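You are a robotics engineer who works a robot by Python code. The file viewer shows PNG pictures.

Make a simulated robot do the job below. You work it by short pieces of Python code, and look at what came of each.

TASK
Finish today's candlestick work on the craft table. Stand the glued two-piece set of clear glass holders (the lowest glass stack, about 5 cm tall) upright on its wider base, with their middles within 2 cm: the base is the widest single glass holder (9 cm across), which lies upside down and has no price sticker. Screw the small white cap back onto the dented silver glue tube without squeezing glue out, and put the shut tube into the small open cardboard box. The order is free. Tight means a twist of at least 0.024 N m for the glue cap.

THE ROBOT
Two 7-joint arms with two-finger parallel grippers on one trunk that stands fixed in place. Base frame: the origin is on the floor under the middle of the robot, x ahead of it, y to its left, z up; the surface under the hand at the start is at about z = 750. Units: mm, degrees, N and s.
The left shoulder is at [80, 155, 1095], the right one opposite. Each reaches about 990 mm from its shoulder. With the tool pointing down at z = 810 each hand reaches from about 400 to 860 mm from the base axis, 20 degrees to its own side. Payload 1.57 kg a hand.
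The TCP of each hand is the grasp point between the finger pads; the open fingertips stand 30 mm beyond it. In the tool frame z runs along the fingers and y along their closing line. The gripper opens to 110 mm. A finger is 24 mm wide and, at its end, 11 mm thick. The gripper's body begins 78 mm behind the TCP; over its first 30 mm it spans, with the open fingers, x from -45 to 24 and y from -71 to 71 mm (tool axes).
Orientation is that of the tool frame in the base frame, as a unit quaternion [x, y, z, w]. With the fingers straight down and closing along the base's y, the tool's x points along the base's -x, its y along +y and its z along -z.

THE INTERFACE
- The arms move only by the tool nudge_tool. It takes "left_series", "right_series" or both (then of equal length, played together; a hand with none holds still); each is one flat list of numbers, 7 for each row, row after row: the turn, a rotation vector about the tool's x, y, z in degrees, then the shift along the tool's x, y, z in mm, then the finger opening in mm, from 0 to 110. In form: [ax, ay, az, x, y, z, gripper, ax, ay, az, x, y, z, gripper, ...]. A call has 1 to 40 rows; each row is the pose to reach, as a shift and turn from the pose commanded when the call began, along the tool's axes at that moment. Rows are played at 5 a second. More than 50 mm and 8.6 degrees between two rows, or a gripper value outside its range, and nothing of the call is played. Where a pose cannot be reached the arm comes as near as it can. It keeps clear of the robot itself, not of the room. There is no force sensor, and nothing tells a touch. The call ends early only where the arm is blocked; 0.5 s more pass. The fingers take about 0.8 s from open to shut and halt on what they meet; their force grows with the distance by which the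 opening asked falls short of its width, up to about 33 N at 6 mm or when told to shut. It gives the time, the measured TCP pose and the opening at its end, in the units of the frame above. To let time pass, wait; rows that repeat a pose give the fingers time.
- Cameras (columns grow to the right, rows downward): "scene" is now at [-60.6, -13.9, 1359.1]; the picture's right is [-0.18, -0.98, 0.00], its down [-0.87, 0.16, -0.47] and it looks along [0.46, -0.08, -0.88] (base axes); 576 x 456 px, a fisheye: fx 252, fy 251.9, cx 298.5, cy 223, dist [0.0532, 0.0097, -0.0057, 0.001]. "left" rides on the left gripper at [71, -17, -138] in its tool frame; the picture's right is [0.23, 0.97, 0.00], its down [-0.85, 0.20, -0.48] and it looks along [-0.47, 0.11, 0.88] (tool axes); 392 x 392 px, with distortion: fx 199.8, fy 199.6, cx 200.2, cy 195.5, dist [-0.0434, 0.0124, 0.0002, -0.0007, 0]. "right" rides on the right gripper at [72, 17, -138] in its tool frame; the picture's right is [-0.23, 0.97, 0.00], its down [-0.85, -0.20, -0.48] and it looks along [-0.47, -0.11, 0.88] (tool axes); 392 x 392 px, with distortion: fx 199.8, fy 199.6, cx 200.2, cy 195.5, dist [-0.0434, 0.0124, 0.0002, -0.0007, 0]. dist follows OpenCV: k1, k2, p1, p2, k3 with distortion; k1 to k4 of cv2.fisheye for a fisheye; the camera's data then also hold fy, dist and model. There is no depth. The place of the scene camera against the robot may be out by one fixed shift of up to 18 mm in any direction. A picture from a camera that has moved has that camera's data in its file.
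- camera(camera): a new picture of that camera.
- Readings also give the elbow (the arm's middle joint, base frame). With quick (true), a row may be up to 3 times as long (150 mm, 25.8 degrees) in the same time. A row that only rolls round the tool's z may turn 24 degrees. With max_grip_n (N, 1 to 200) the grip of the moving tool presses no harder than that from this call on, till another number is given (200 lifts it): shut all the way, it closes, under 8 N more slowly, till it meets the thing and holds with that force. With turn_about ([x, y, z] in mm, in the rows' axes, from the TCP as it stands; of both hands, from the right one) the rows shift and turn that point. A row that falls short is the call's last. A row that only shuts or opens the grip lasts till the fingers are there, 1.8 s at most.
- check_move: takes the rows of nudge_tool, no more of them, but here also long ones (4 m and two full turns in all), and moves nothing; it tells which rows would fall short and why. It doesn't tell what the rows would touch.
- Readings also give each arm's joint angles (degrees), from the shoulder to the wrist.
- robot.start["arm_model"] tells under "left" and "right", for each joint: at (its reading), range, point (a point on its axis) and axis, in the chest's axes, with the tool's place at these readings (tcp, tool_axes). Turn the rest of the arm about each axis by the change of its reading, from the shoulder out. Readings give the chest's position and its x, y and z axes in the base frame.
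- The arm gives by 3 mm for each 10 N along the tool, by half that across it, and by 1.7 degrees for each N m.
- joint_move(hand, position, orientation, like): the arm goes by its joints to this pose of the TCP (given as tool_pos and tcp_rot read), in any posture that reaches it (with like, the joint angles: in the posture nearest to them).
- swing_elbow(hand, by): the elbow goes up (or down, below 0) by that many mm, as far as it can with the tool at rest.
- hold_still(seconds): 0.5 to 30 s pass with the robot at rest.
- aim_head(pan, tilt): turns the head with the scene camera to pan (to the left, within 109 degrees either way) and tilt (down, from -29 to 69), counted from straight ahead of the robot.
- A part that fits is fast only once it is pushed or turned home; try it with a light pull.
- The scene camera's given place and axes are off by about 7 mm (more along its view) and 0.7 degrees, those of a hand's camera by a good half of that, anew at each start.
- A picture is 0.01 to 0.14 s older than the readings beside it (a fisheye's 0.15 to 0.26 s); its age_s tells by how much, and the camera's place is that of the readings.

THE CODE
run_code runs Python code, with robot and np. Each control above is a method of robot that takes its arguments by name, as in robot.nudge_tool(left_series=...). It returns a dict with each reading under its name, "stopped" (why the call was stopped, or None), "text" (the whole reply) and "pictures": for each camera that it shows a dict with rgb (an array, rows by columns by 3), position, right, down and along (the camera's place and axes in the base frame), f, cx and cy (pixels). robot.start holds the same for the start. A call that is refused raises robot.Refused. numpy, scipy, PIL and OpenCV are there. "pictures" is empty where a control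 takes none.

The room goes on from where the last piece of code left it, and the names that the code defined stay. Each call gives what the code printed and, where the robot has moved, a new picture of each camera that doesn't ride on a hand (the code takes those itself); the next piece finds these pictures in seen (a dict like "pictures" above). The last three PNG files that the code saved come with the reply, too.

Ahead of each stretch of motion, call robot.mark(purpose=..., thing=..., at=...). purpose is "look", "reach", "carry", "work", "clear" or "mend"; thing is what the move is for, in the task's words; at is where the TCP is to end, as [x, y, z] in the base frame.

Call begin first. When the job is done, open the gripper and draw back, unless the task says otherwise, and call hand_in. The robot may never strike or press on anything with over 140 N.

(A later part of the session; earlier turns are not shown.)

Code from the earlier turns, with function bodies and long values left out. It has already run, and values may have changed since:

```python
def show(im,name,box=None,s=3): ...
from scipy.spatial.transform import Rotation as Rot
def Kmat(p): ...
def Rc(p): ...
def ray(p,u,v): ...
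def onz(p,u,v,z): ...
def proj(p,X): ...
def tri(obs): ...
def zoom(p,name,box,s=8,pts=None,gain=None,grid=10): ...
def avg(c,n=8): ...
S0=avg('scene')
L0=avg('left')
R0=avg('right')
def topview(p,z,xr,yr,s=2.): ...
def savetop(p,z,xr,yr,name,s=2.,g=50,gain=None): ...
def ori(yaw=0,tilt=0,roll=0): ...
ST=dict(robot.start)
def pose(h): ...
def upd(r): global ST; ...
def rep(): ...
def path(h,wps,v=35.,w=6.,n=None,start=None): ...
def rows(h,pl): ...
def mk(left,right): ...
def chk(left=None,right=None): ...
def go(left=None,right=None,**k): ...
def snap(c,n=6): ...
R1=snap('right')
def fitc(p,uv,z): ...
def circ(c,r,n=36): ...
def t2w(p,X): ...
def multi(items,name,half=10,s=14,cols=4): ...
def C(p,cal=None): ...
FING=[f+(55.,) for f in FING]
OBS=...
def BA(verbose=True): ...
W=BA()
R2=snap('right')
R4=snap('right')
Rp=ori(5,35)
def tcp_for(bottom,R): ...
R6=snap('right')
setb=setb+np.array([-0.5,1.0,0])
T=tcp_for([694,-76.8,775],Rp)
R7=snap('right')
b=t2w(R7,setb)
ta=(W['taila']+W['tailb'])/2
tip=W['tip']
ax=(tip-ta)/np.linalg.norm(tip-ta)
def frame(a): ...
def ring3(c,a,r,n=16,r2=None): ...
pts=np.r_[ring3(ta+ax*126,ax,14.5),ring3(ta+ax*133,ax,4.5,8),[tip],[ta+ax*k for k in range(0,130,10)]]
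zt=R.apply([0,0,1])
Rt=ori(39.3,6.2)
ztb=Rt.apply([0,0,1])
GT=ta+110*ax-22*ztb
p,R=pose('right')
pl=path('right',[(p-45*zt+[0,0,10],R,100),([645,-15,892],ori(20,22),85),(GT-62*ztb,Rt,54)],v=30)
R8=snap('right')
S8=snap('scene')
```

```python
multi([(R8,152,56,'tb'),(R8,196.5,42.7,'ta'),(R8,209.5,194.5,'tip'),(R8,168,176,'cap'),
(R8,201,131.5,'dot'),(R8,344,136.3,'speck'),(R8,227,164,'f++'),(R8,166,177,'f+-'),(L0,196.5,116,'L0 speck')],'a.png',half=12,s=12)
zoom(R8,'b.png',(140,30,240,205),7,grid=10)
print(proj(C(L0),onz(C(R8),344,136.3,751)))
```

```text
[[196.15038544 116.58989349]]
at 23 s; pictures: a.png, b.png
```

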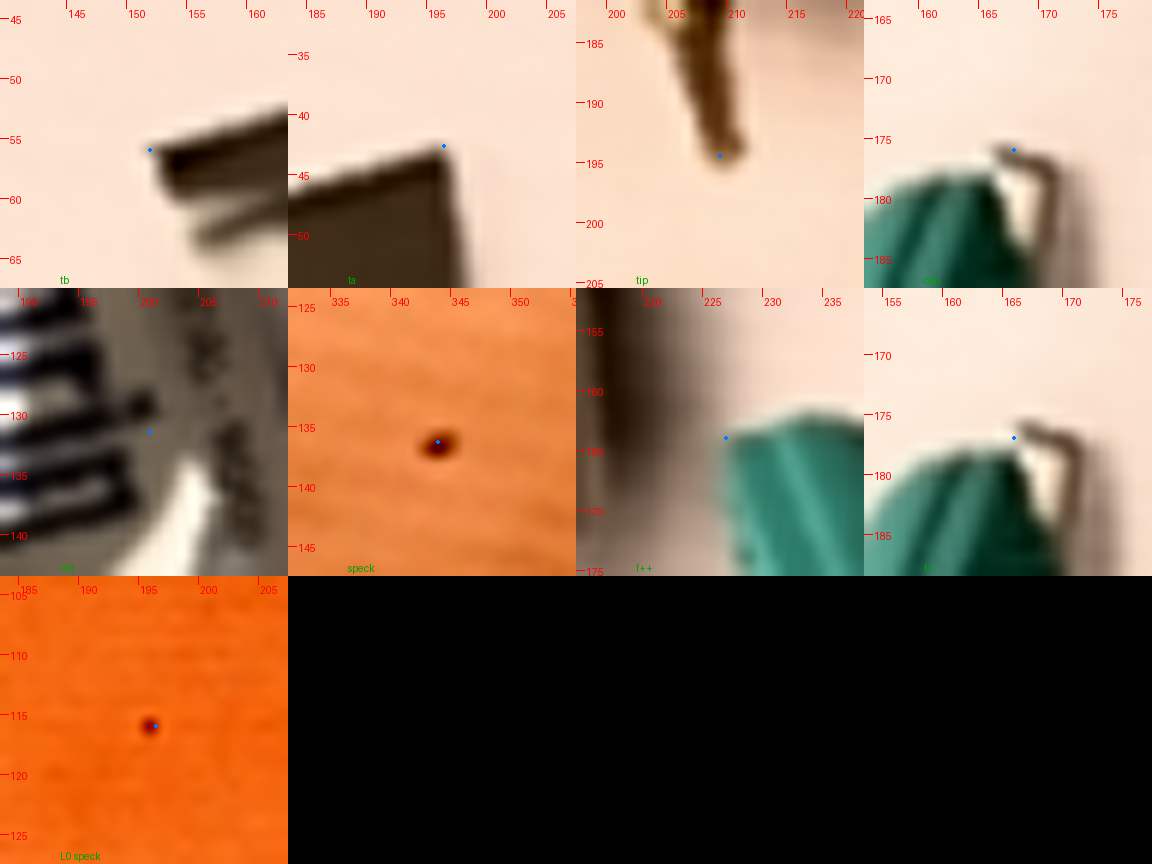

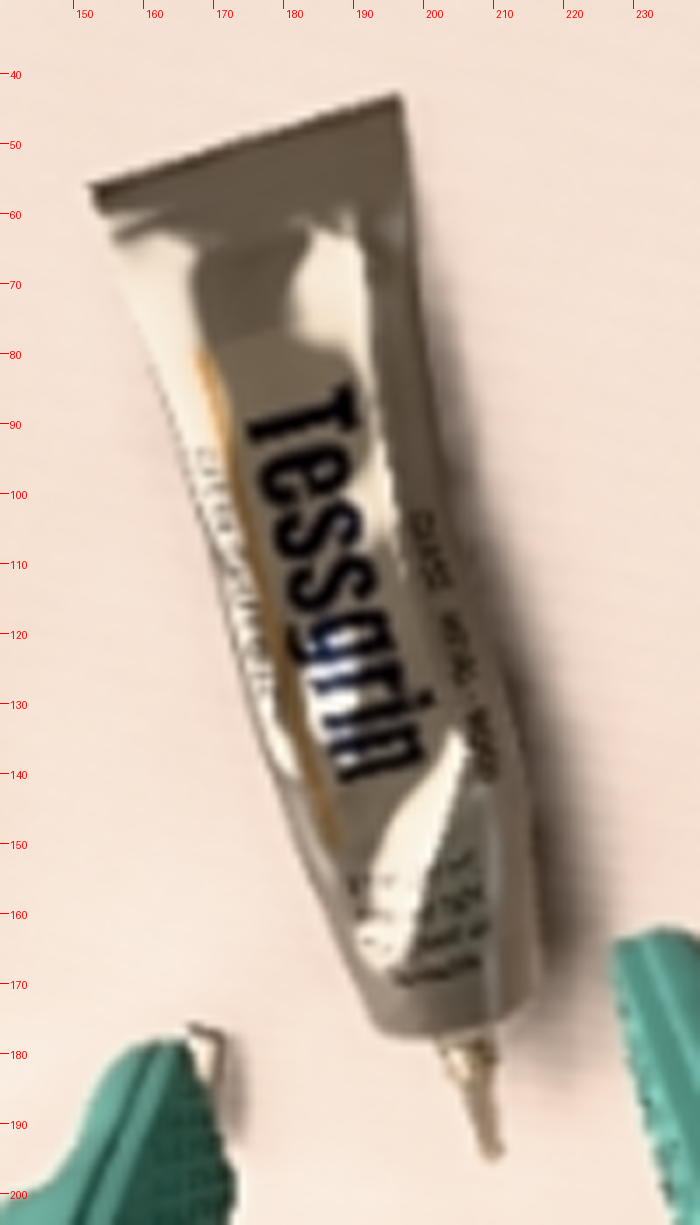

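```python
OBS['taila'].append((R8,196.6,42.7)); OBS['tailb'].append((R8,152,56))
OBS['tip']=[(S0,233.7,119.7),(L0,145.6,156),(R1,371.3,98.8),(R6,354.2,101.3),(R8,209.7,194.3)]
OBS['dot']=[(R1,346.2,46.1),(R6,345,34),(R8,200.2,129.3)]
OBS['speck']=[(R8,344,136.6),(L0,196,116)]
OBS['capend']=[(R1,324.5,110.3),(R0,371,170.2),(S0,248.3,120),(R6,297,106),(R8,168.7,176.6)]
FING+=[(R8,1,1,227,163.9,27.1),(R8,1,-1,166.2,177.7,27.1)]
W=BA()
ta=(W['taila']+W['tailb'])/2; tip=W['tip']; ax=(tip-ta)/np.linalg.norm(tip-ta); print(ta,ax,np.linalg.norm(tip-ta),np.degrees(np.arctan2(ax[1],ax[0])),np.degrees(np.arcsin(ax[2])))
pts=np.r_[ring3(ta+ax*124,ax,14),ring3(ta+ax*133,ax,4.5,8),[tip],[ta+ax*k for k in range(0,130,10)]]
zoom(R8,'b.png',(140,30,240,205),7,grid=10,pts=proj(C(R8),pts))
```

```text
f right 1 -1 [1.3 0.5]
f right -1 -1 [ 1.2 -0.1]
f right 1 1 [-0.5  0.4]
f right -1 1 [0.3 0.4]
f left 1 -1 [-0.3  0. ]
f left -1 -1 [0.1 0.1]
f left 1 1 [-0.1  0.1]
f left -1 1 [ 0.3 -0.5]
f right 1 1 [-1.2 -0.4]
f right 1 -1 [-0.4 -0.5]
taila [569.5  16.  750.5] [(-0.3, 0.1), (0.7, -0.0), (0.3, -0.0), (-0.4, -0.1)]
tailb [596.2 -16.8 748.8] [(0.3, 0.4), (-0.1, -0.0), (-0.2, -0.0), (0.5, 0.3), (-0.0, -0.2)]
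tip [701.6  95.8 766.8] [(0.1, 0.2), (0.1, 0.2), (0.1, 0.0), (0.1, -0.1), (-0.2, -0.1)]
boxA [ 593.3 -150.8  830.1] [(-0.1, -0.1), (-0.1, -0.1)]
boxAbot [ 592.4 -149.7  749.2] [(-0.3, -0.1), (-0.2, 0.4), (0.1, 0.1)]
boxB [ 738.8 -309.5  831.2] [(0.0, -0.2), (-0.2, 0.1), (-0.1, -0.5)]
capend [708.   42.5 752.7] [(-0.3, -0.2), (-0.4, 0.0), (0.3, -0.4), (0.5, -0.2), (-0.1, 0.4)]
dot [634.5  50.5 765.7] [(-0.1, 0.4), (0.3, -0.2), (-0.3, -0.0)]
speck [572.8 206.7 751.3] [(0.0, -0.2), (-0.0, 0.4)]
{'left': array([-0.37,  0.12, -0.08,  0.46,  0.07, -1.91]), 'right': array([ 0.45, -0.12,  0.41,  1.68, -2.31,  1.17]), 'scene': array([ 0.04,  0.17, -0.43, -5.82,  6.1 ,  0.96])} [11.4 29. ]
[ 5.82856894e+02 -3.62846908e-01  7.49683353e+02] [0.77232533 0.62543651 0.11109794] 153.70709450467328 39.00088658300979 6.378610609895004
at 23 s; pictures: b.png
```

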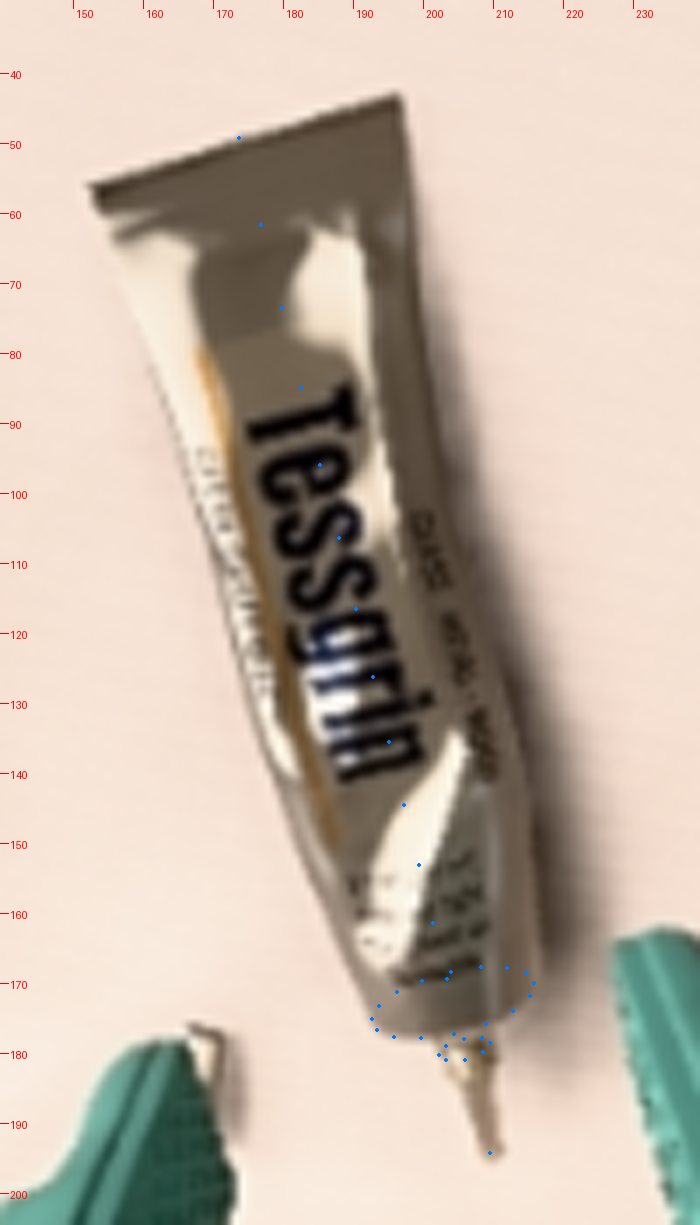

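```python
Rt=ori(39.0,6.4); ztb=Rt.apply([0,0,1]); GT=ta+112*ax-22*ztb; print(GT, GT+Rt.apply([12,0,30]))
def plan(A,zr,yr,yl):
    Rh=ori(yr,90); Hh=np.array([*A,zr])-Rh.apply([0,0,22])
    Rr=[(GT,Rt,30),(GT+[-10,-10,70],ori(40,15),30),((GT+Hh)/2+[0,0,40],ori((39+yr)/2,50),30)]+[(Hh,Rh,30)]*12
    pl0,Rl0=pose('left')
    Rc_=ori(12,30); Gc=np.array([703,42,783.]); top=np.array([*A,zr+35])
    Rpl=ori(yl,-65)
    Ll=[(pl0,Rl0,30)]*3+[([650,150,1020],ori(6,20),30),([680,60,900],Rc_,30),(Gc,Rc_,30),([690,80,900],ori(30,15),30),([650,110,1020],ori(yl*0.65,-25),30),
        (top+[0,0,35]-Rpl.apply([0,0,24]),Rpl,30),(top-Rpl.apply([0,0,24]),Rpl,30),(top+[0,0,20],ori(yl,0),30),(top+[0,0,20],ori(yl,0,90),30),(top+[0,0,20],ori(yl,0,180),30),(top+[0,0,20],ori(yl,0,270),30),(top+[0,0,20],ori(yl,0,290),30)]
    return Ll,Rr
for A,zr,yr,yl in (((600,40),950,55,120),((620,-20),950,60,120),((560,-20),930,65,125)):
    Ll,Rr=plan(A,zr,yr,yl)
    try: print(A,robot.check_move(**mk(Ll,Rr))['text'])
    except Exception as e: print(e)
```

```text
[667.45152355  68.14274951 783.98921639] [660.78271977  62.74245869 752.83855163]
(600, 40) left hand would fall short: row 6, 7 (row 6: the arm would meet the other arm; short by 47.0 mm and 0.0 degrees; no clear posture reaches the last pose from here)
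(620, -20) left hand would fall short: row 6 (row 6: the arm would meet the other arm; short by 44.0 mm and 0.0 degrees; no clear posture reaches the last pose from here)
(560, -20) every row is in reach
at 23 s; pictures: scene
```

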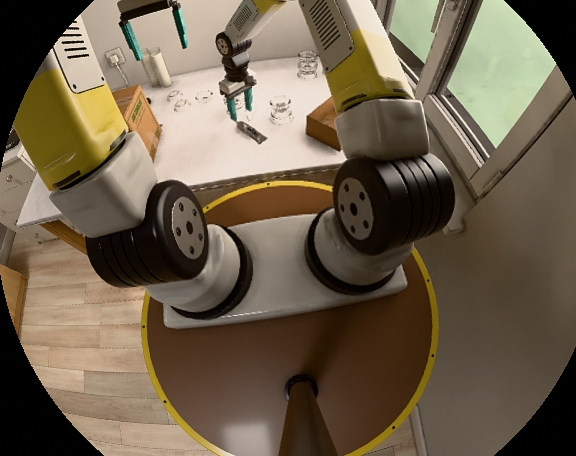

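```python
zoom(R1,'a.png',(308,100,340,138),24,gain=(170,245),grid=5)
zoom(R6,'b.png',(278,96,312,136),24,gain=(170,245),grid=5)
for p,u,v in ((R1,324.3,128.7),(R6,293.5,126.5),(R0,371.3,180)): print(onz(C(p),u,v,756.5))
for A,zr,yr,yl in (((580,-90),960,50,120),((590,-90),960,45,120),((580,-100),960,55,130)):
    Ll,Rr=plan(A,zr,yr,yl)
    try: print(A,robot.check_move(**mk(Ll,Rr))['text'])
    except Exception as e: print(e)
```

```text
[734.36510648  44.2736964  756.5       ]
[735.4813392   45.05012282 756.5       ]
[733.33734995  45.33976408 756.5       ]
(580, -90) every row is in reach
(590, -90) every row is in reach
(580, -100) every row is in reach
at 23 s; pictures: scene, a.png, b.png
```

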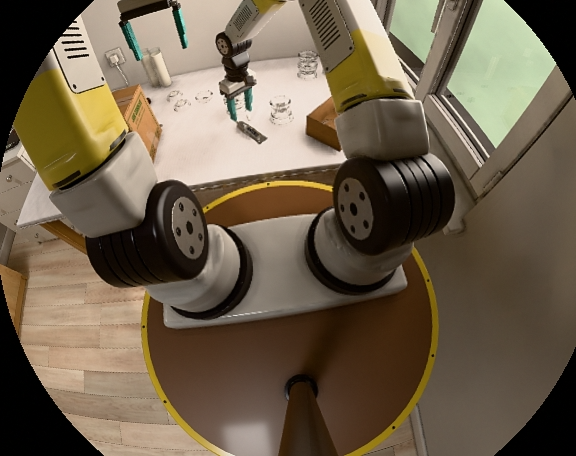

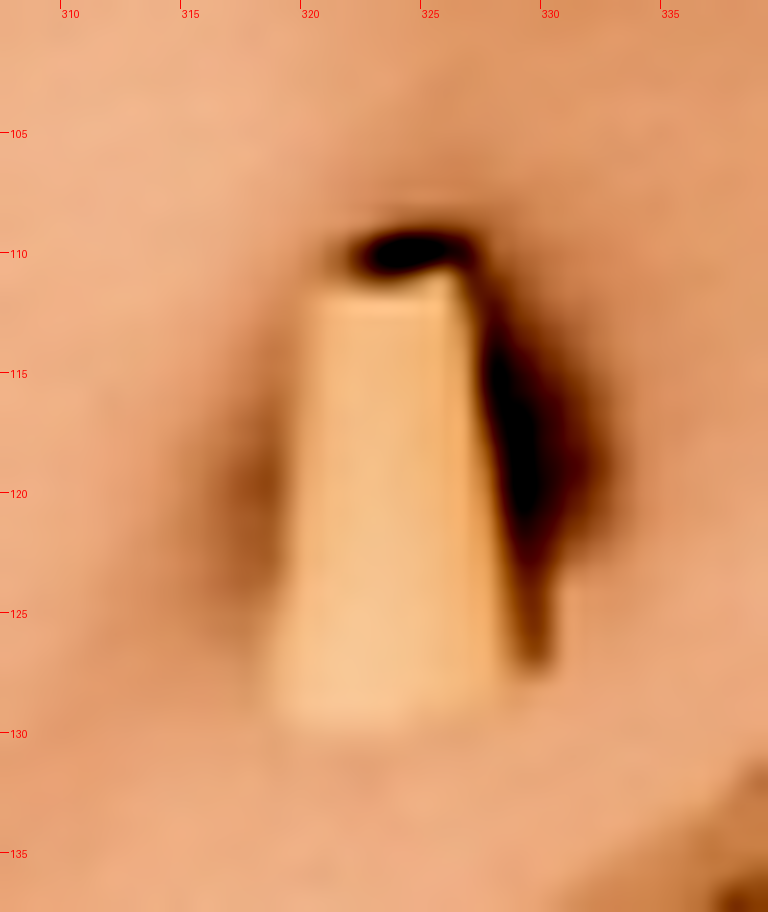

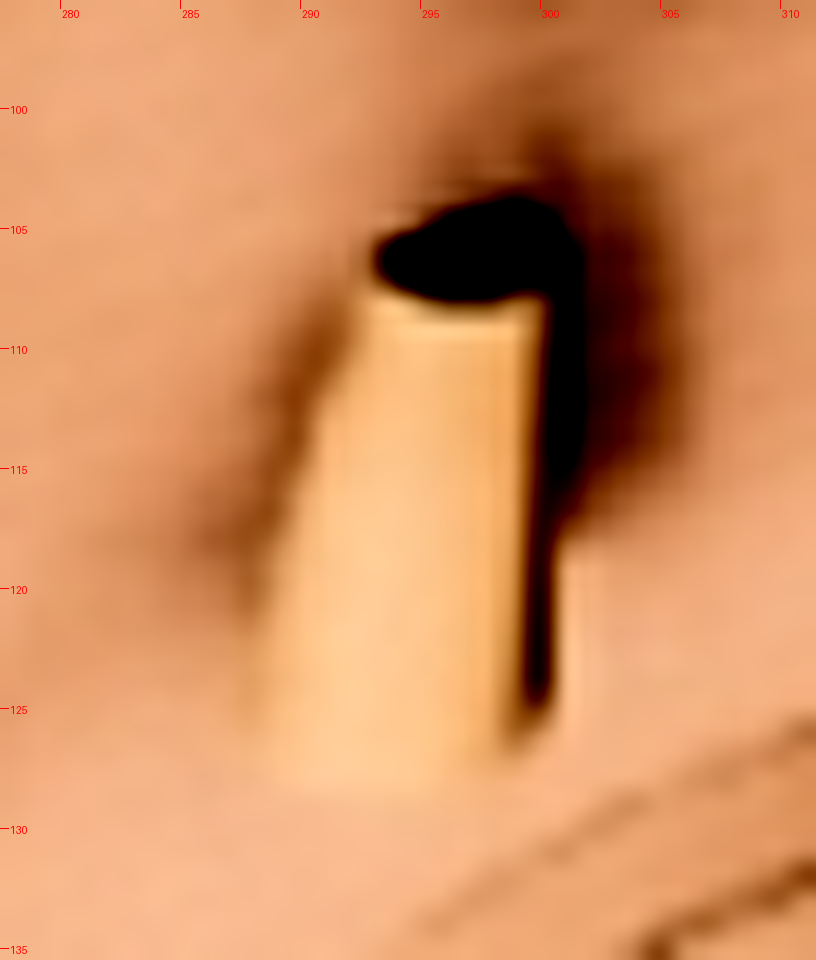

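```python
robot.mark(purpose='reach',thing='glue tube',at=[float(x) for x in GT.round()])
go(right=path('right',[(GT,Rt,46)],v=18),max_grip_n=4)
R9=snap('right')
zoom(R9,'b.png',(130,10,260,225),6,grid=10,pts=proj(C(R9),pts))
print(R9['tR'].inv().apply(np.array([ta+ax*100,ta+ax*124,tip])-R9['tp']))
```

```text
t 24.2 stopped None
left [ 575.8  217.5 1151.2] z [-0.004 -0.002 -1.   ] x [-1.     0.     0.004] gap 110.0 q [-2.2, 16.3, -4.7, 89.7, -8.2, 73.8, -0.1] elbow [226.6, 207.6, 1458.5]
right [666.8  67.5 783.6] z [ 0.088  0.069 -0.994] x [-0.77  -0.629 -0.112] gap 46.1 q [-11.5, 60.9, 11.5, 84.2, -29.3, 35.3, 1.3] elbow [435.1, -100.1, 1261.8]
[[ 11.05862122   0.16106476  21.70620026]
 [-12.94117327   0.06329905  21.72369631]
 [-42.6480134   -0.05771492  21.74535285]]
at 24 s; pictures: scene, b.png
```

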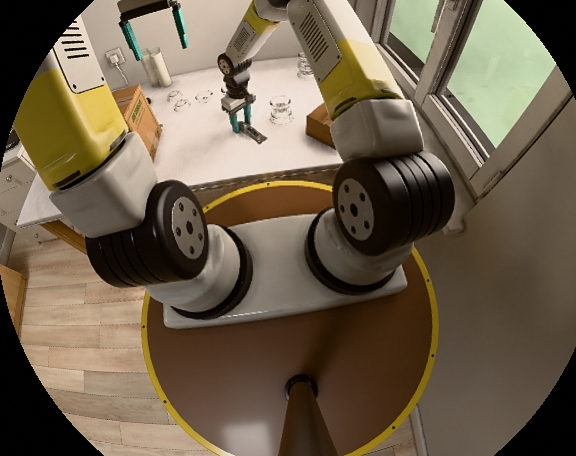

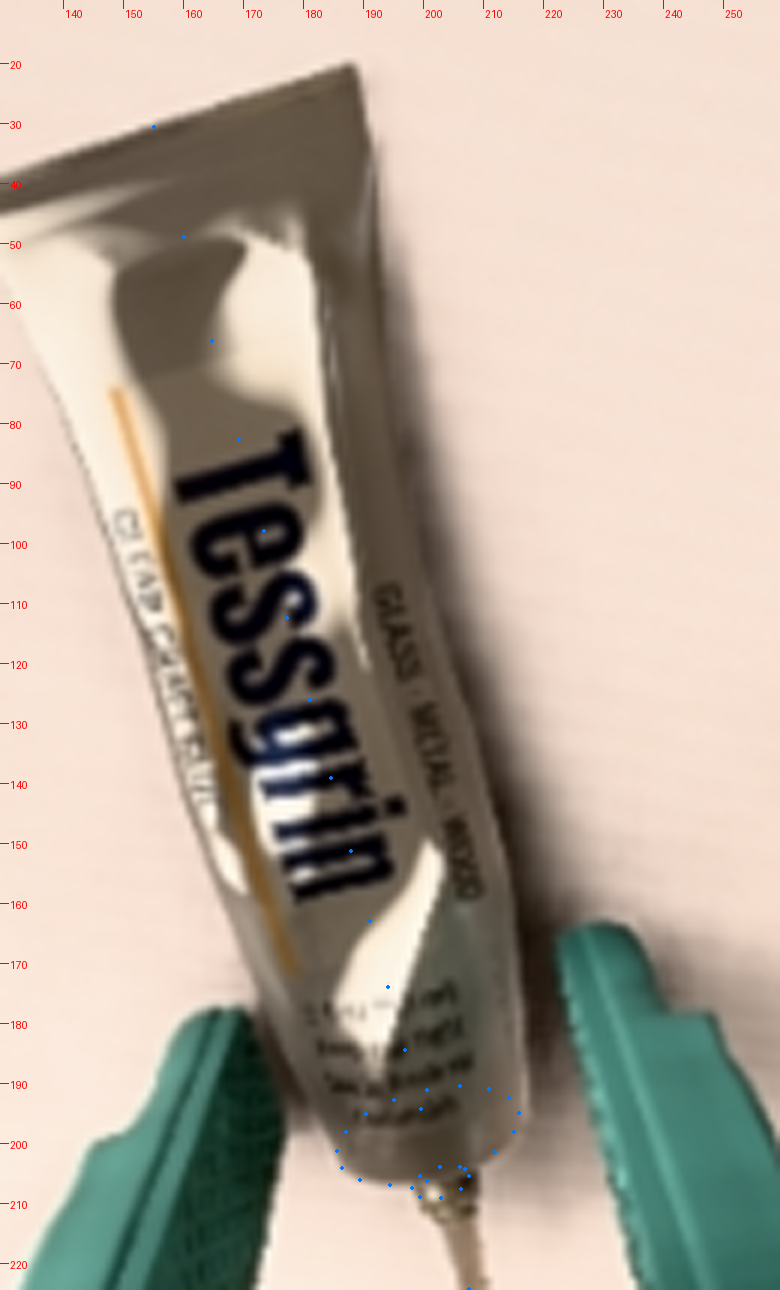

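```python
p,R=pose('right')
go(right=[(p,R,0)],max_grip_n=4)
R10=snap('right')
zoom(R10,'b.png',(130,120,260,250),9,grid=10,pts=proj(C(R10),pts))
```

```text
t 28.0 stopped None
left [ 575.9  217.6 1151.1] z [-0.004 -0.002 -1.   ] x [-1.     0.     0.004] gap 110.0 q [-2.2, 16.3, -4.7, 89.7, -8.2, 73.8, -0.1] elbow [226.6, 207.6, 1458.5]
right [666.7  68.  784. ] z [ 0.088  0.067 -0.994] x [-0.77  -0.628 -0.111] gap 33.9 q [-11.6, 60.9, 11.4, 84.1, -29.3, 35.5, 1.3] elbow [432.9, -103.5, 1263.5]
at 28 s; pictures: scene, b.png
```

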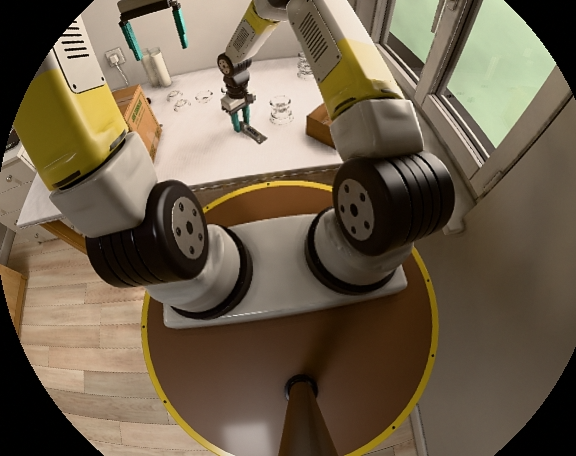

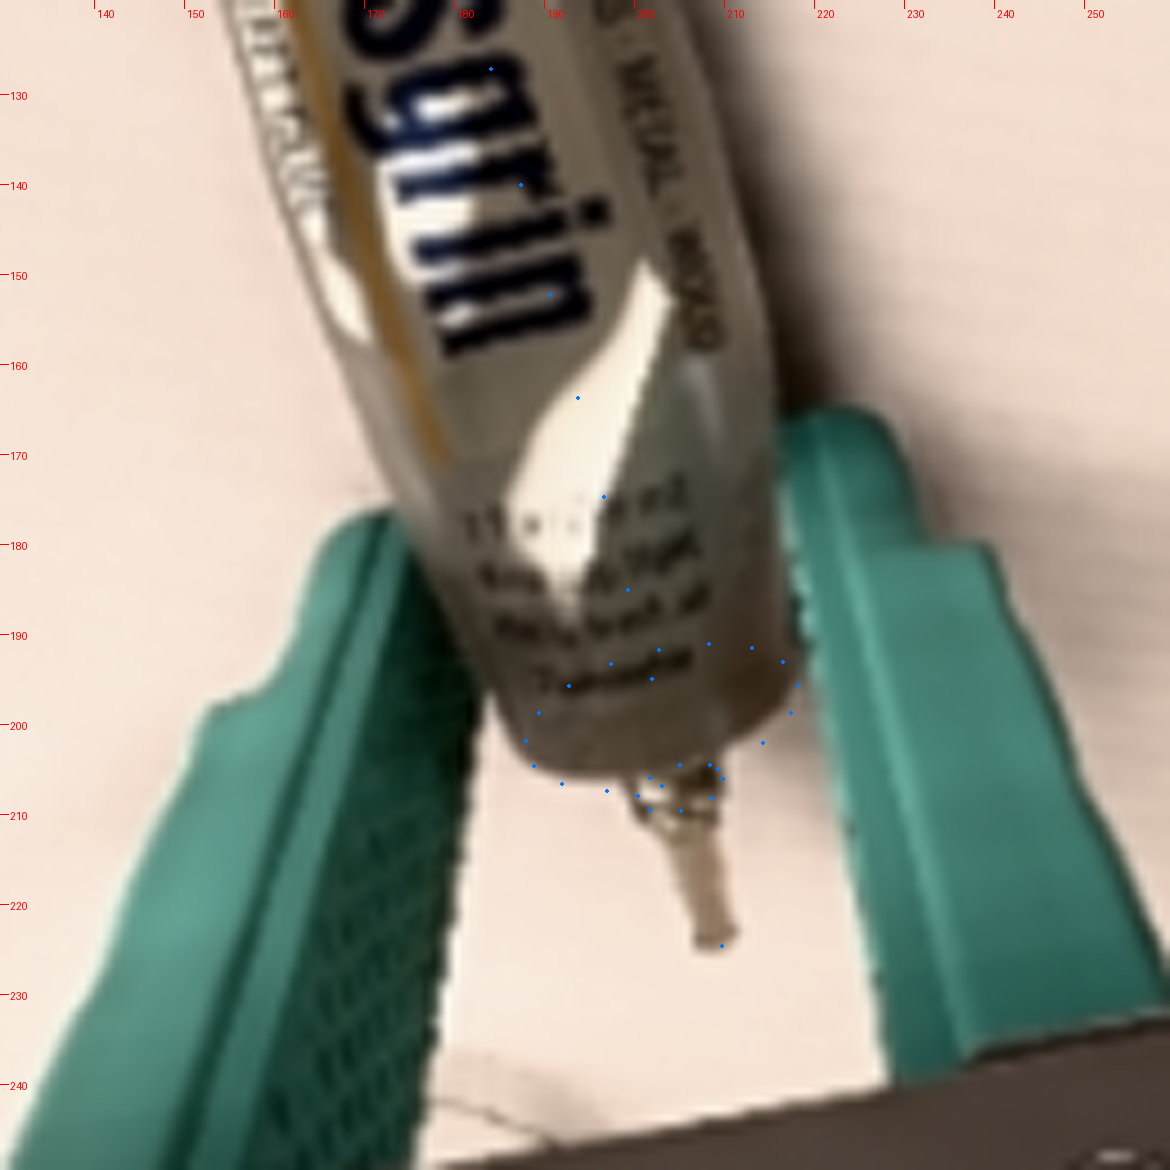

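```python
A=np.array([580,-90.]); Rh=ori(50,90); Hh=np.array([*A,960])-Rh.apply([0,0,22])
robot.mark(purpose='carry',thing='glue tube',at=[float(x) for x in Hh.round()])
p,R=pose('right')
go(right=path('right',[(p+[-2,-2,25],ori(39,8),0),(p+[-8,-8,70],ori(40,16),0)],v=18,w=4))
R11=snap('right')
zoom(R11,'b.png',(110,0,270,250),5,grid=10)
```

```text
t 29.8 stopped None
left [ 576.   217.3 1151.1] z [-0.004 -0.002 -1.   ] x [-1.     0.     0.004] gap 110.0 q [-2.2, 16.3, -4.7, 89.6, -8.2, 73.8, -0.1] elbow [226.6, 207.6, 1458.5]
right [660.8  60.  853.8] z [ 0.208  0.183 -0.961] x [-0.739 -0.614 -0.276] gap 34.4 q [-8.0, 49.6, 13.6, 96.1, -29.0, 25.5, 0.3] elbow [397.9, -139.4, 1327.4]
at 30 s; pictures: scene, b.png
```

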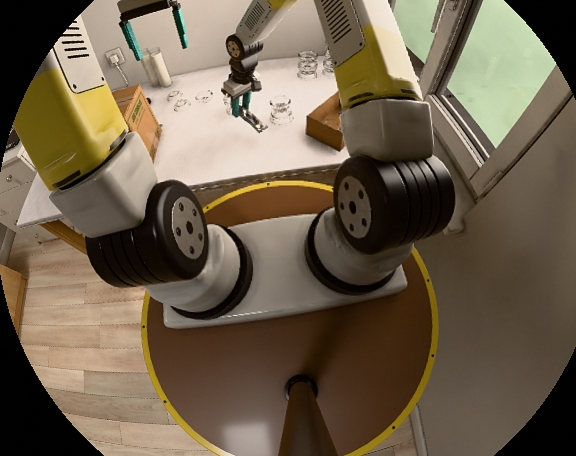

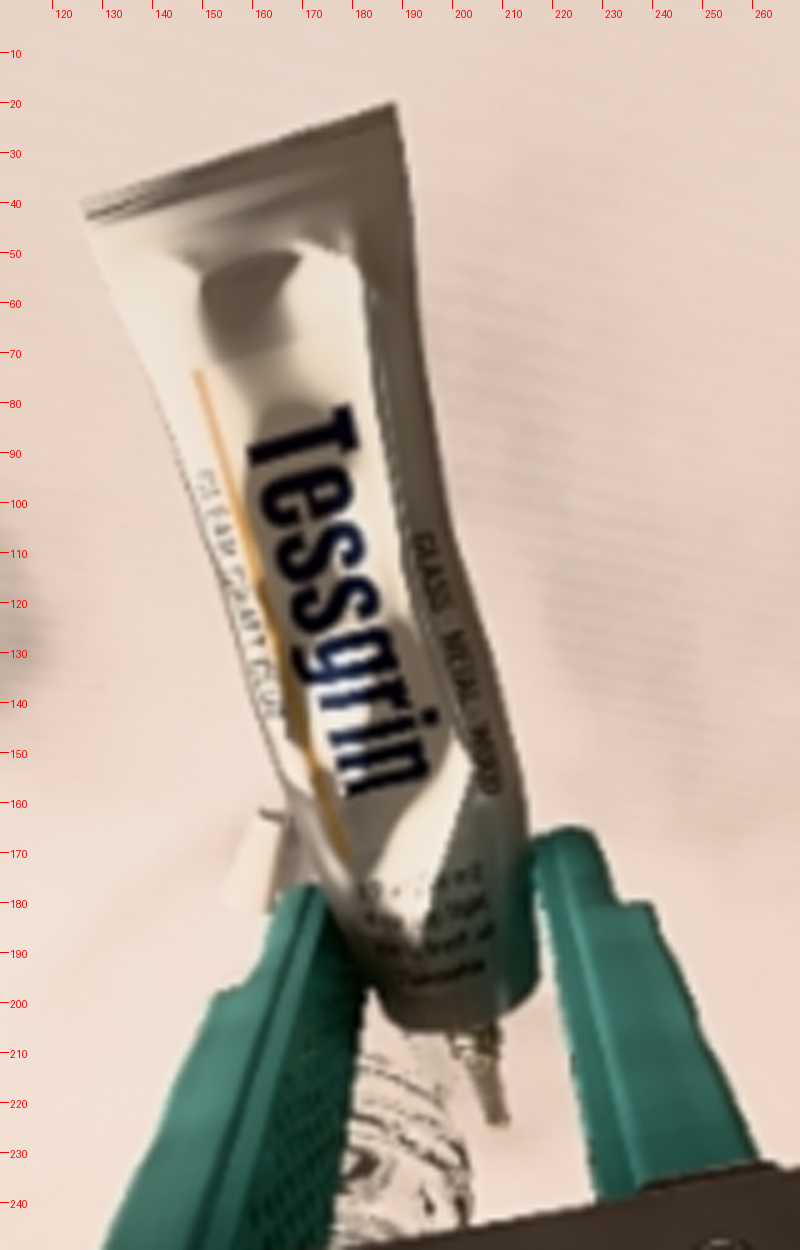

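```python
print('tall stack top',[onz(C(S0),232,86.3,z).round() for z in (850,860,870)])
c0=np.array([708,42.5,753.7]); c1=np.array([734.5,45,757.3]); cd=(c1-c0)/np.linalg.norm(c1-c0)
Rc_=ori(5.4,17); zc=Rc_.apply([0,0,1])
corner=np.array([*(c0-3*cd)[:2],751.3]); GC=corner-Rc_.apply([11.5,0,29.5]); print(GC)
pr=path('right',[([628,8,930],ori(44,48),0),(Hh,Rh,0)],v=30,w=5.5,n=22)
pl=path('left',[([630,160,1040],ori(2,6),85),([678,62,905],ori(5,14),45),(GC-52*zc,Rc_,32)],v=30,n=24)
pl=[(pose('left')[0],pose('left')[1],110.)]*4+pl
r=robot.check_move(**mk(pl,pr)); print(r['text'])
if 'every row' in r['text']:
    robot.mark(purpose='reach',thing='white cap (left hand), while the right hand turns the glue tube upright',at=[float(x) for x in GC.round()])
    go(pl,pr)
    L1=snap('left');R12=snap('right')
    zoom(L1,'a.png',(0,0,392,392),3,grid=20,pts=proj(C(L1),np.r_[ring3(c0,cd,4.5,8),ring3(c1,cd,7.7,8)]))
    zoom(R12,'b.png',(0,0,392,392),3,grid=20)
```

```text
tall stack top [array([802.,  88., 850.]), array([785.,  86., 860.]), array([767.,  84., 870.])]
[707.4022193   42.44405014 782.87326491]
every row is in reach
t 36.6 stopped None
left [691.7  42.5 833.6] z [ 0.292  0.03  -0.956] x [-0.952 -0.092 -0.293] gap 32.8 q [-20.6, 50.7, -12.3, 96.6, -14.4, 19.5, 31.1] elbow [389.0, 84.1, 1332.2]
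right [ 565.4 -106.6  958.4] z [0.641 0.767 0.001] x [ 0.002 -0.001 -1.   ] gap 34.4 q [46.0, 50.6, 22.5, 131.3, -80.3, -66.1, -8.7] elbow [319.3, -409.2, 1275.9]
at 37 s; pictures: scene, a.png, b.png
```

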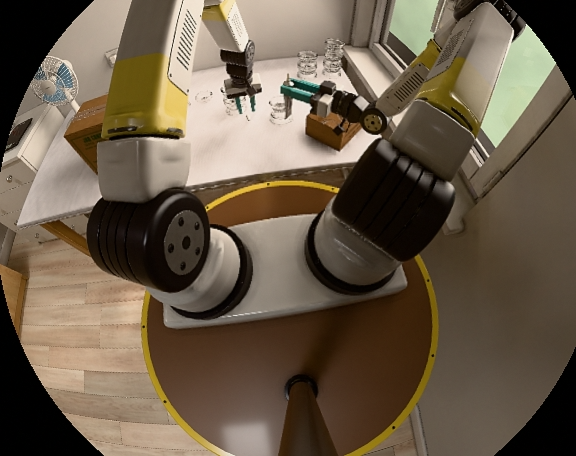

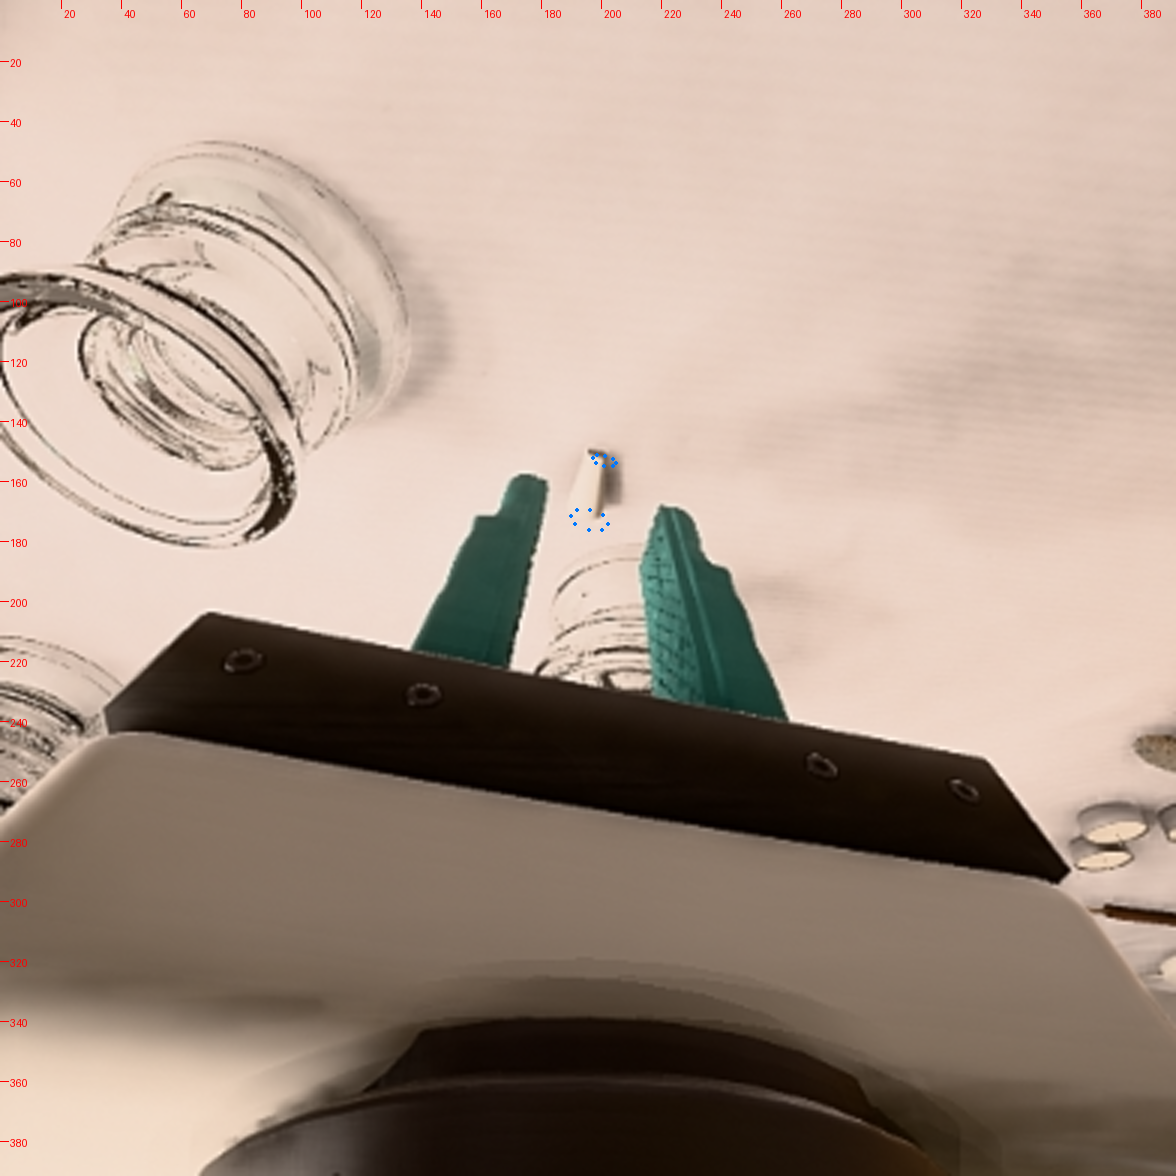

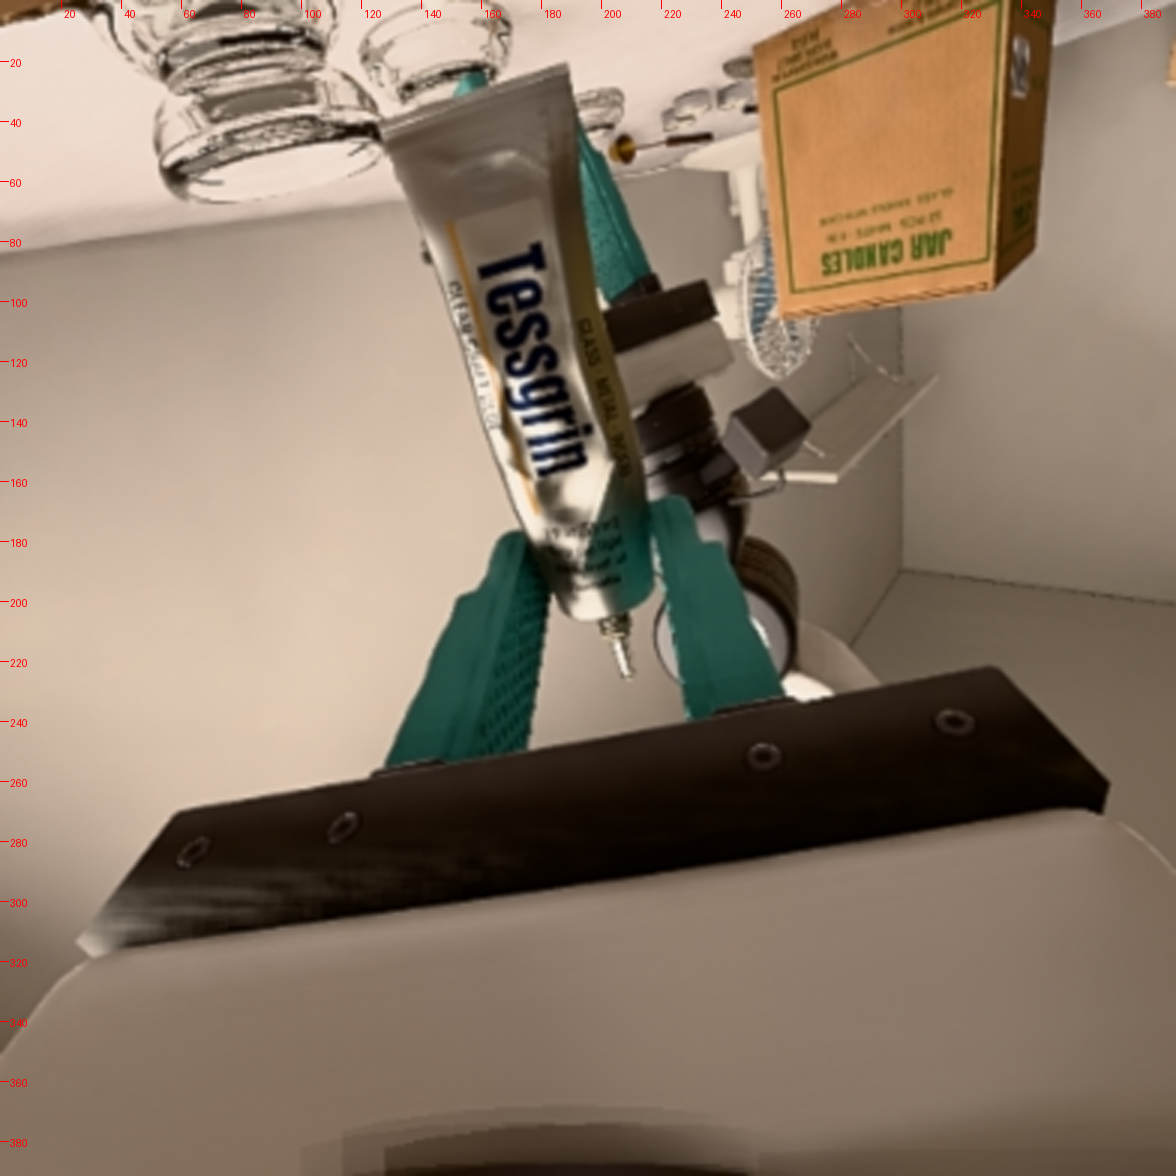

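```python
L1=snap('left',12)
zoom(L1,'a.png',(180,142,215,182),24,gain=(150,245),grid=5,pts=proj(C(L1),np.r_[ring3(c0,cd,4.5,8),ring3(c1,cd,7.7,8)]))
F=[[x,y,29.5] for x in (-11.5,11.5) for y in (-16.4,16.4)]
zoom(L1,'b.png',(160,140,240,200),14,grid=5,pts=proj(C(L1),t2w(L1,F)))
S9=snap('scene'); zoom(S9,'c.png',(330,0,576,260),4,grid=20,pts=proj(C(S9),[ST['right_elbow']]))
```

```text
at 37 s; pictures: a.png, b.png, c.png
```

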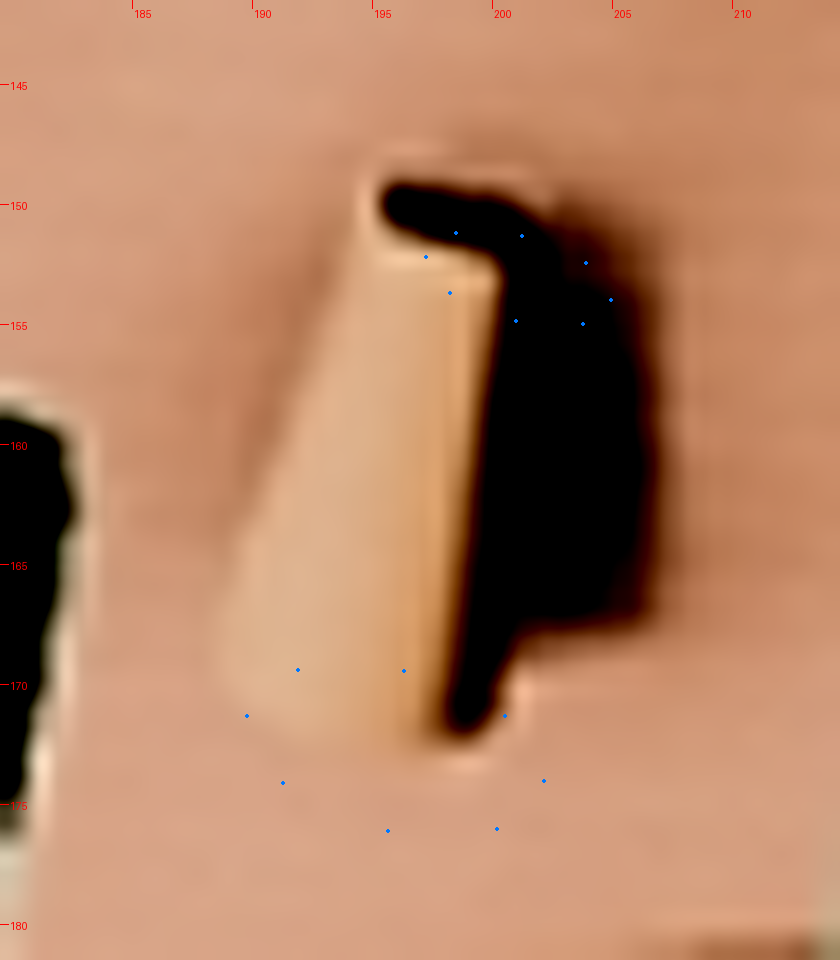

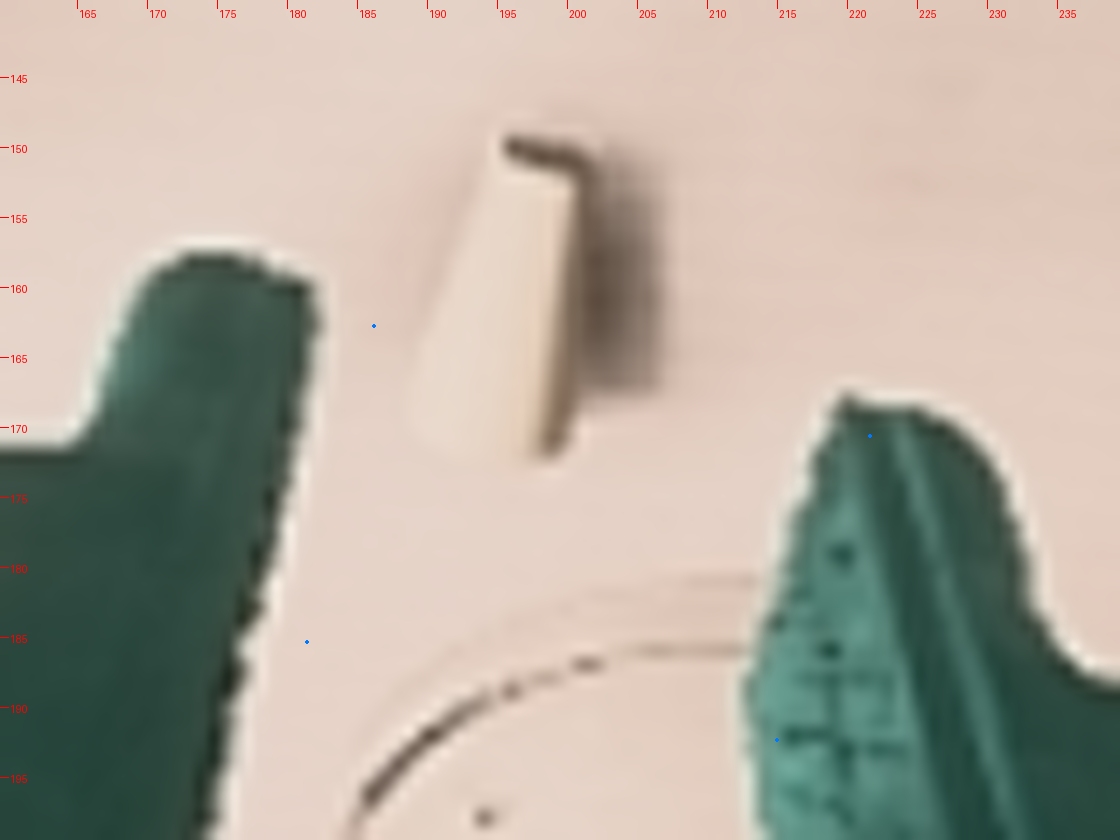

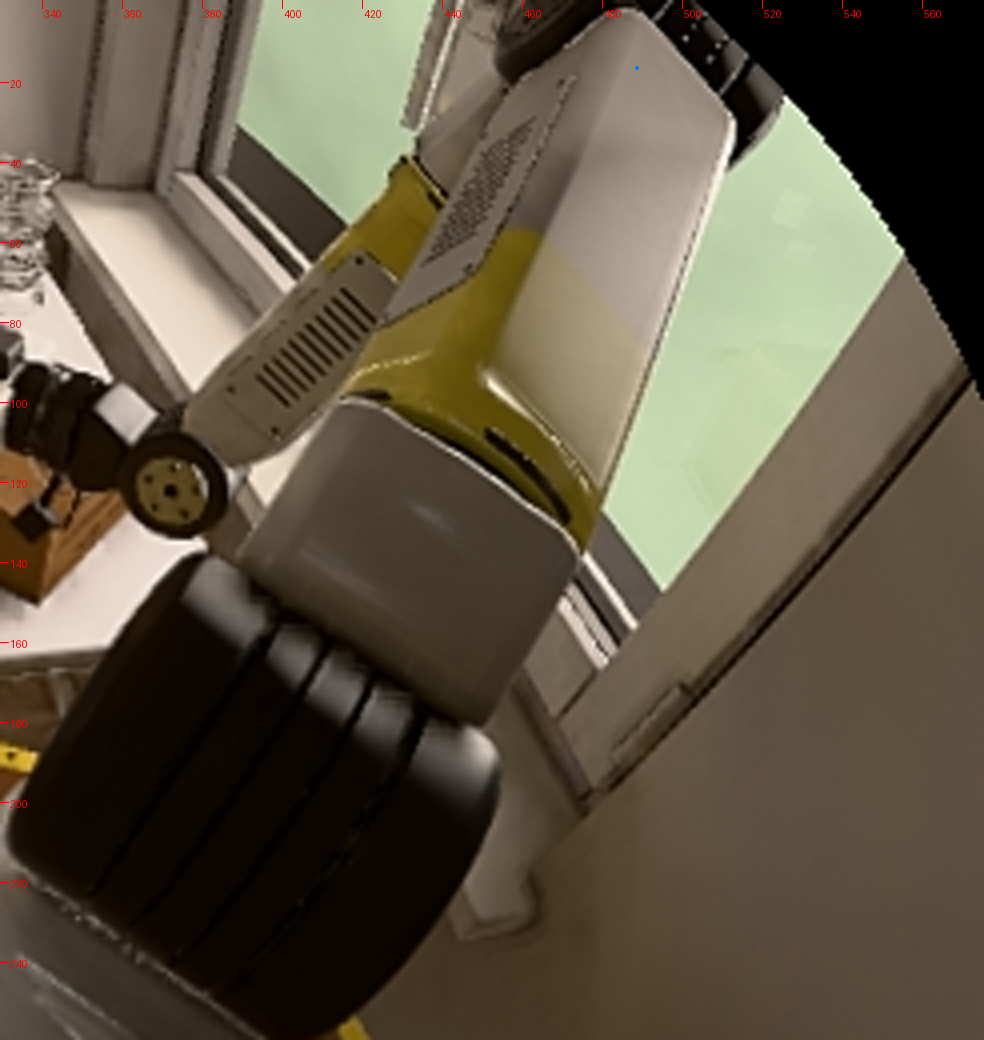

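```python
for n,p in (('L0',L0),('L1',L1),('R0',R0),('R1',R1),('R2',R2),('R4',R4),('R6',R6),('R8',R8),('R9',R9),('R10',R10),('R11',R11),('R12',R12)):
    t=p['tR'].inv().apply(p['position']-p['tp']); Rr=(p['tR'].inv()*Rot.from_matrix(Rc(p))).as_euler('ZYX',degrees=True)
    print(n,t.round(1),Rr.round(2))
r=robot.camera(camera='left'); print(r.keys(), r['text'])
```

```text
L0 [  71.3  -15.5 -139. ] [ 7.690e+01  4.000e-02 -2.877e+01]
L1 [  72.4  -18.3 -138.4] [ 76.91  -0.09 -28.61]
R0 [  71.5   16.  -137.7] [ 1.0308e+02  3.0000e-02 -2.8530e+01]
R1 [  72.2   15.8 -139. ] [ 1.0315e+02  5.0000e-02 -2.8500e+01]
R2 [  69.8   18.  -137. ] [ 1.0321e+02 -8.0000e-02 -2.8710e+01]
R4 [  72.3   16.1 -137.4] [103.17   0.14 -28.49]
R6 [  72.2   16.7 -137.5] [ 1.0315e+02 -2.0000e-02 -2.8700e+01]
R8 [  71.    17.  -137.3] [ 1.0318e+02 -6.0000e-02 -2.8750e+01]
R9 [  70.8   18.  -137.4] [ 1.032e+02 -1.000e-02 -2.868e+01]
R10 [  72.1   15.6 -137.9] [ 1.0312e+02 -1.0000e-02 -2.8570e+01]
R11 [  72.1   16.  -138. ] [ 1.0316e+02  3.0000e-02 -2.8680e+01]
R12 [  70.9   17.1 -140. ] [103.13  -0.12 -28.57]
dict_keys(['stopped', 'text', 'taken', 'pictures']) taken
at 37 s; pictures: none, as the robot has not moved
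```

```python
MT={'left':(np.array([71.5,-16.7,-138.1]),Rot.from_euler('ZYX',[76.86,0,-28.62],degrees=True)),'right':(np.array([71.5,16.7,-138.1]),Rot.from_euler('ZYX',[103.14,0,-28.62],degrees=True))}
def fuse(p):
    if 'hand' not in p or p.get('fused'): return p
    t,Rm=MT[p['hand']]; R2=Rot.from_matrix(Rc(p))*Rm.inv()
    R=Rot.concatenate([p['tR'],R2]).mean(); tp=(p['tp']+p['position']-R.apply(t))/2
    p['tp'],p['tR']=tp,R; p['position']=tp+R.apply(t); M=(R*Rm).as_matrix(); p['right'],p['down'],p['along']=M[:,0],M[:,1],M[:,2]; p['fused']=True
    return p
for p in (L0,L1,R0,R1,R2,R4,R6,R8,R9,R10,R11,R12): fuse(p)
_snap=snap
def snap(c,n=8): return fuse(_snap(c,n))
FING+=[(L1,1,-1,182,159.8,16.4),(L1,1,1,219.7,167.7,16.4),(L1,-1,1,212.7,189.5,16.4)]
OBS['capend'].append((L1,198.4,150.8))
OBS['taila'].append((R9,188.6,20))
OBS['tip'].append((R9,208,224))
OBS['dot'].append((R9,195.3,143.5))
W=BA()
F=[[x,y,29.3] for x in (-11.4,11.4) for y in (-16.4,16.4)]
e0=onz(C(L1),198.4,150.8,753.8); e1=onz(C(L1),194.2,170,757); print(e0,e1,np.degrees(np.arctan2(*(e1-e0)[[1,0]])),np.linalg.norm(e1-e0))
zoom(L1,'b.png',(170,140,230,200),18,grid=5,pts=proj(C(L1),np.r_[t2w(L1,F),ring3(e0,e1-e0,4.3,8),ring3(e1,e1-e0,7.2,8)]))
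```

```text
f right 1 -1 [ 0.5 -0.1]
f right -1 -1 [ 0.5 -0.4]
f right 1 1 [-0.5 -0.1]
f right -1 1 [0.3 0.3]
f left 1 -1 [-0.2 -0.4]
f left -1 -1 [0.1 0. ]
f left 1 1 [ 0.1 -0.1]
f left -1 1 [ 0.4 -0.4]
f right 1 1 [-0.5  0.2]
f right 1 -1 [ 0.5 -0.1]
f left 1 -1 [1.  0.3]
f left 1 1 [-1.1  0.3]
f left -1 1 [-0.6  0.5]
taila [569.3  15.1 750.5] [(-0.3, 0.1), (0.5, -0.1), (0.2, 0.0), (-0.3, -0.1), (-0.0, -0.0)]
tailb [596.2 -17.7 748.7] [(0.3, 0.4), (-0.2, 0.0), (-0.3, 0.2), (0.4, -0.0), (-0.0, 0.0)]
tip [701.5  95.1 766.4] [(0.1, 0.2), (-0.0, 0.2), (0.3, -0.0), (-0.2, -0.0), (-0.3, -0.1), (0.2, 0.0)]
boxA [ 593.  -151.4  830.3] [(-0.1, -0.0), (-0.1, -0.1)]
boxAbot [ 592.9 -150.3  749.3] [(-0.2, 0.1), (-0.2, 0.3), (0.0, -0.0)]
boxB [ 739.5 -309.8  830.9] [(0.0, -0.3), (-0.2, 0.2), (-0.1, -0.5)]
capend [707.8  41.6 752.9] [(-0.2, -0.3), (-0.4, 0.2), (0.3, -0.5), (0.3, 0.0), (-0.3, 0.5), (0.3, -0.3)]
dot [634.4  49.9 765.3] [(0.1, 0.0), (0.0, -0.3), (-0.1, 0.1), (-0.2, 0.2)]
speck [572.2 206.5 750.4] [(0.0, -0.1), (-0.0, 0.2)]
{'left': array([-0.31,  0.04, -0.08,  1.85,  1.74, -2.13]), 'right': array([ 0.45, -0.13,  0.29,  1.26, -2.44,  1.28]), 'scene': array([ 0.05,  0.18, -0.5 , -5.  ,  5.76,  1.99])} [11.5 29. ]
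[707.64634328  41.27235579 753.8       ] [733.22506011  44.39384201 757.        ] 6.957659786207483 25.966409667901267
at 37 s; pictures: b.png
```

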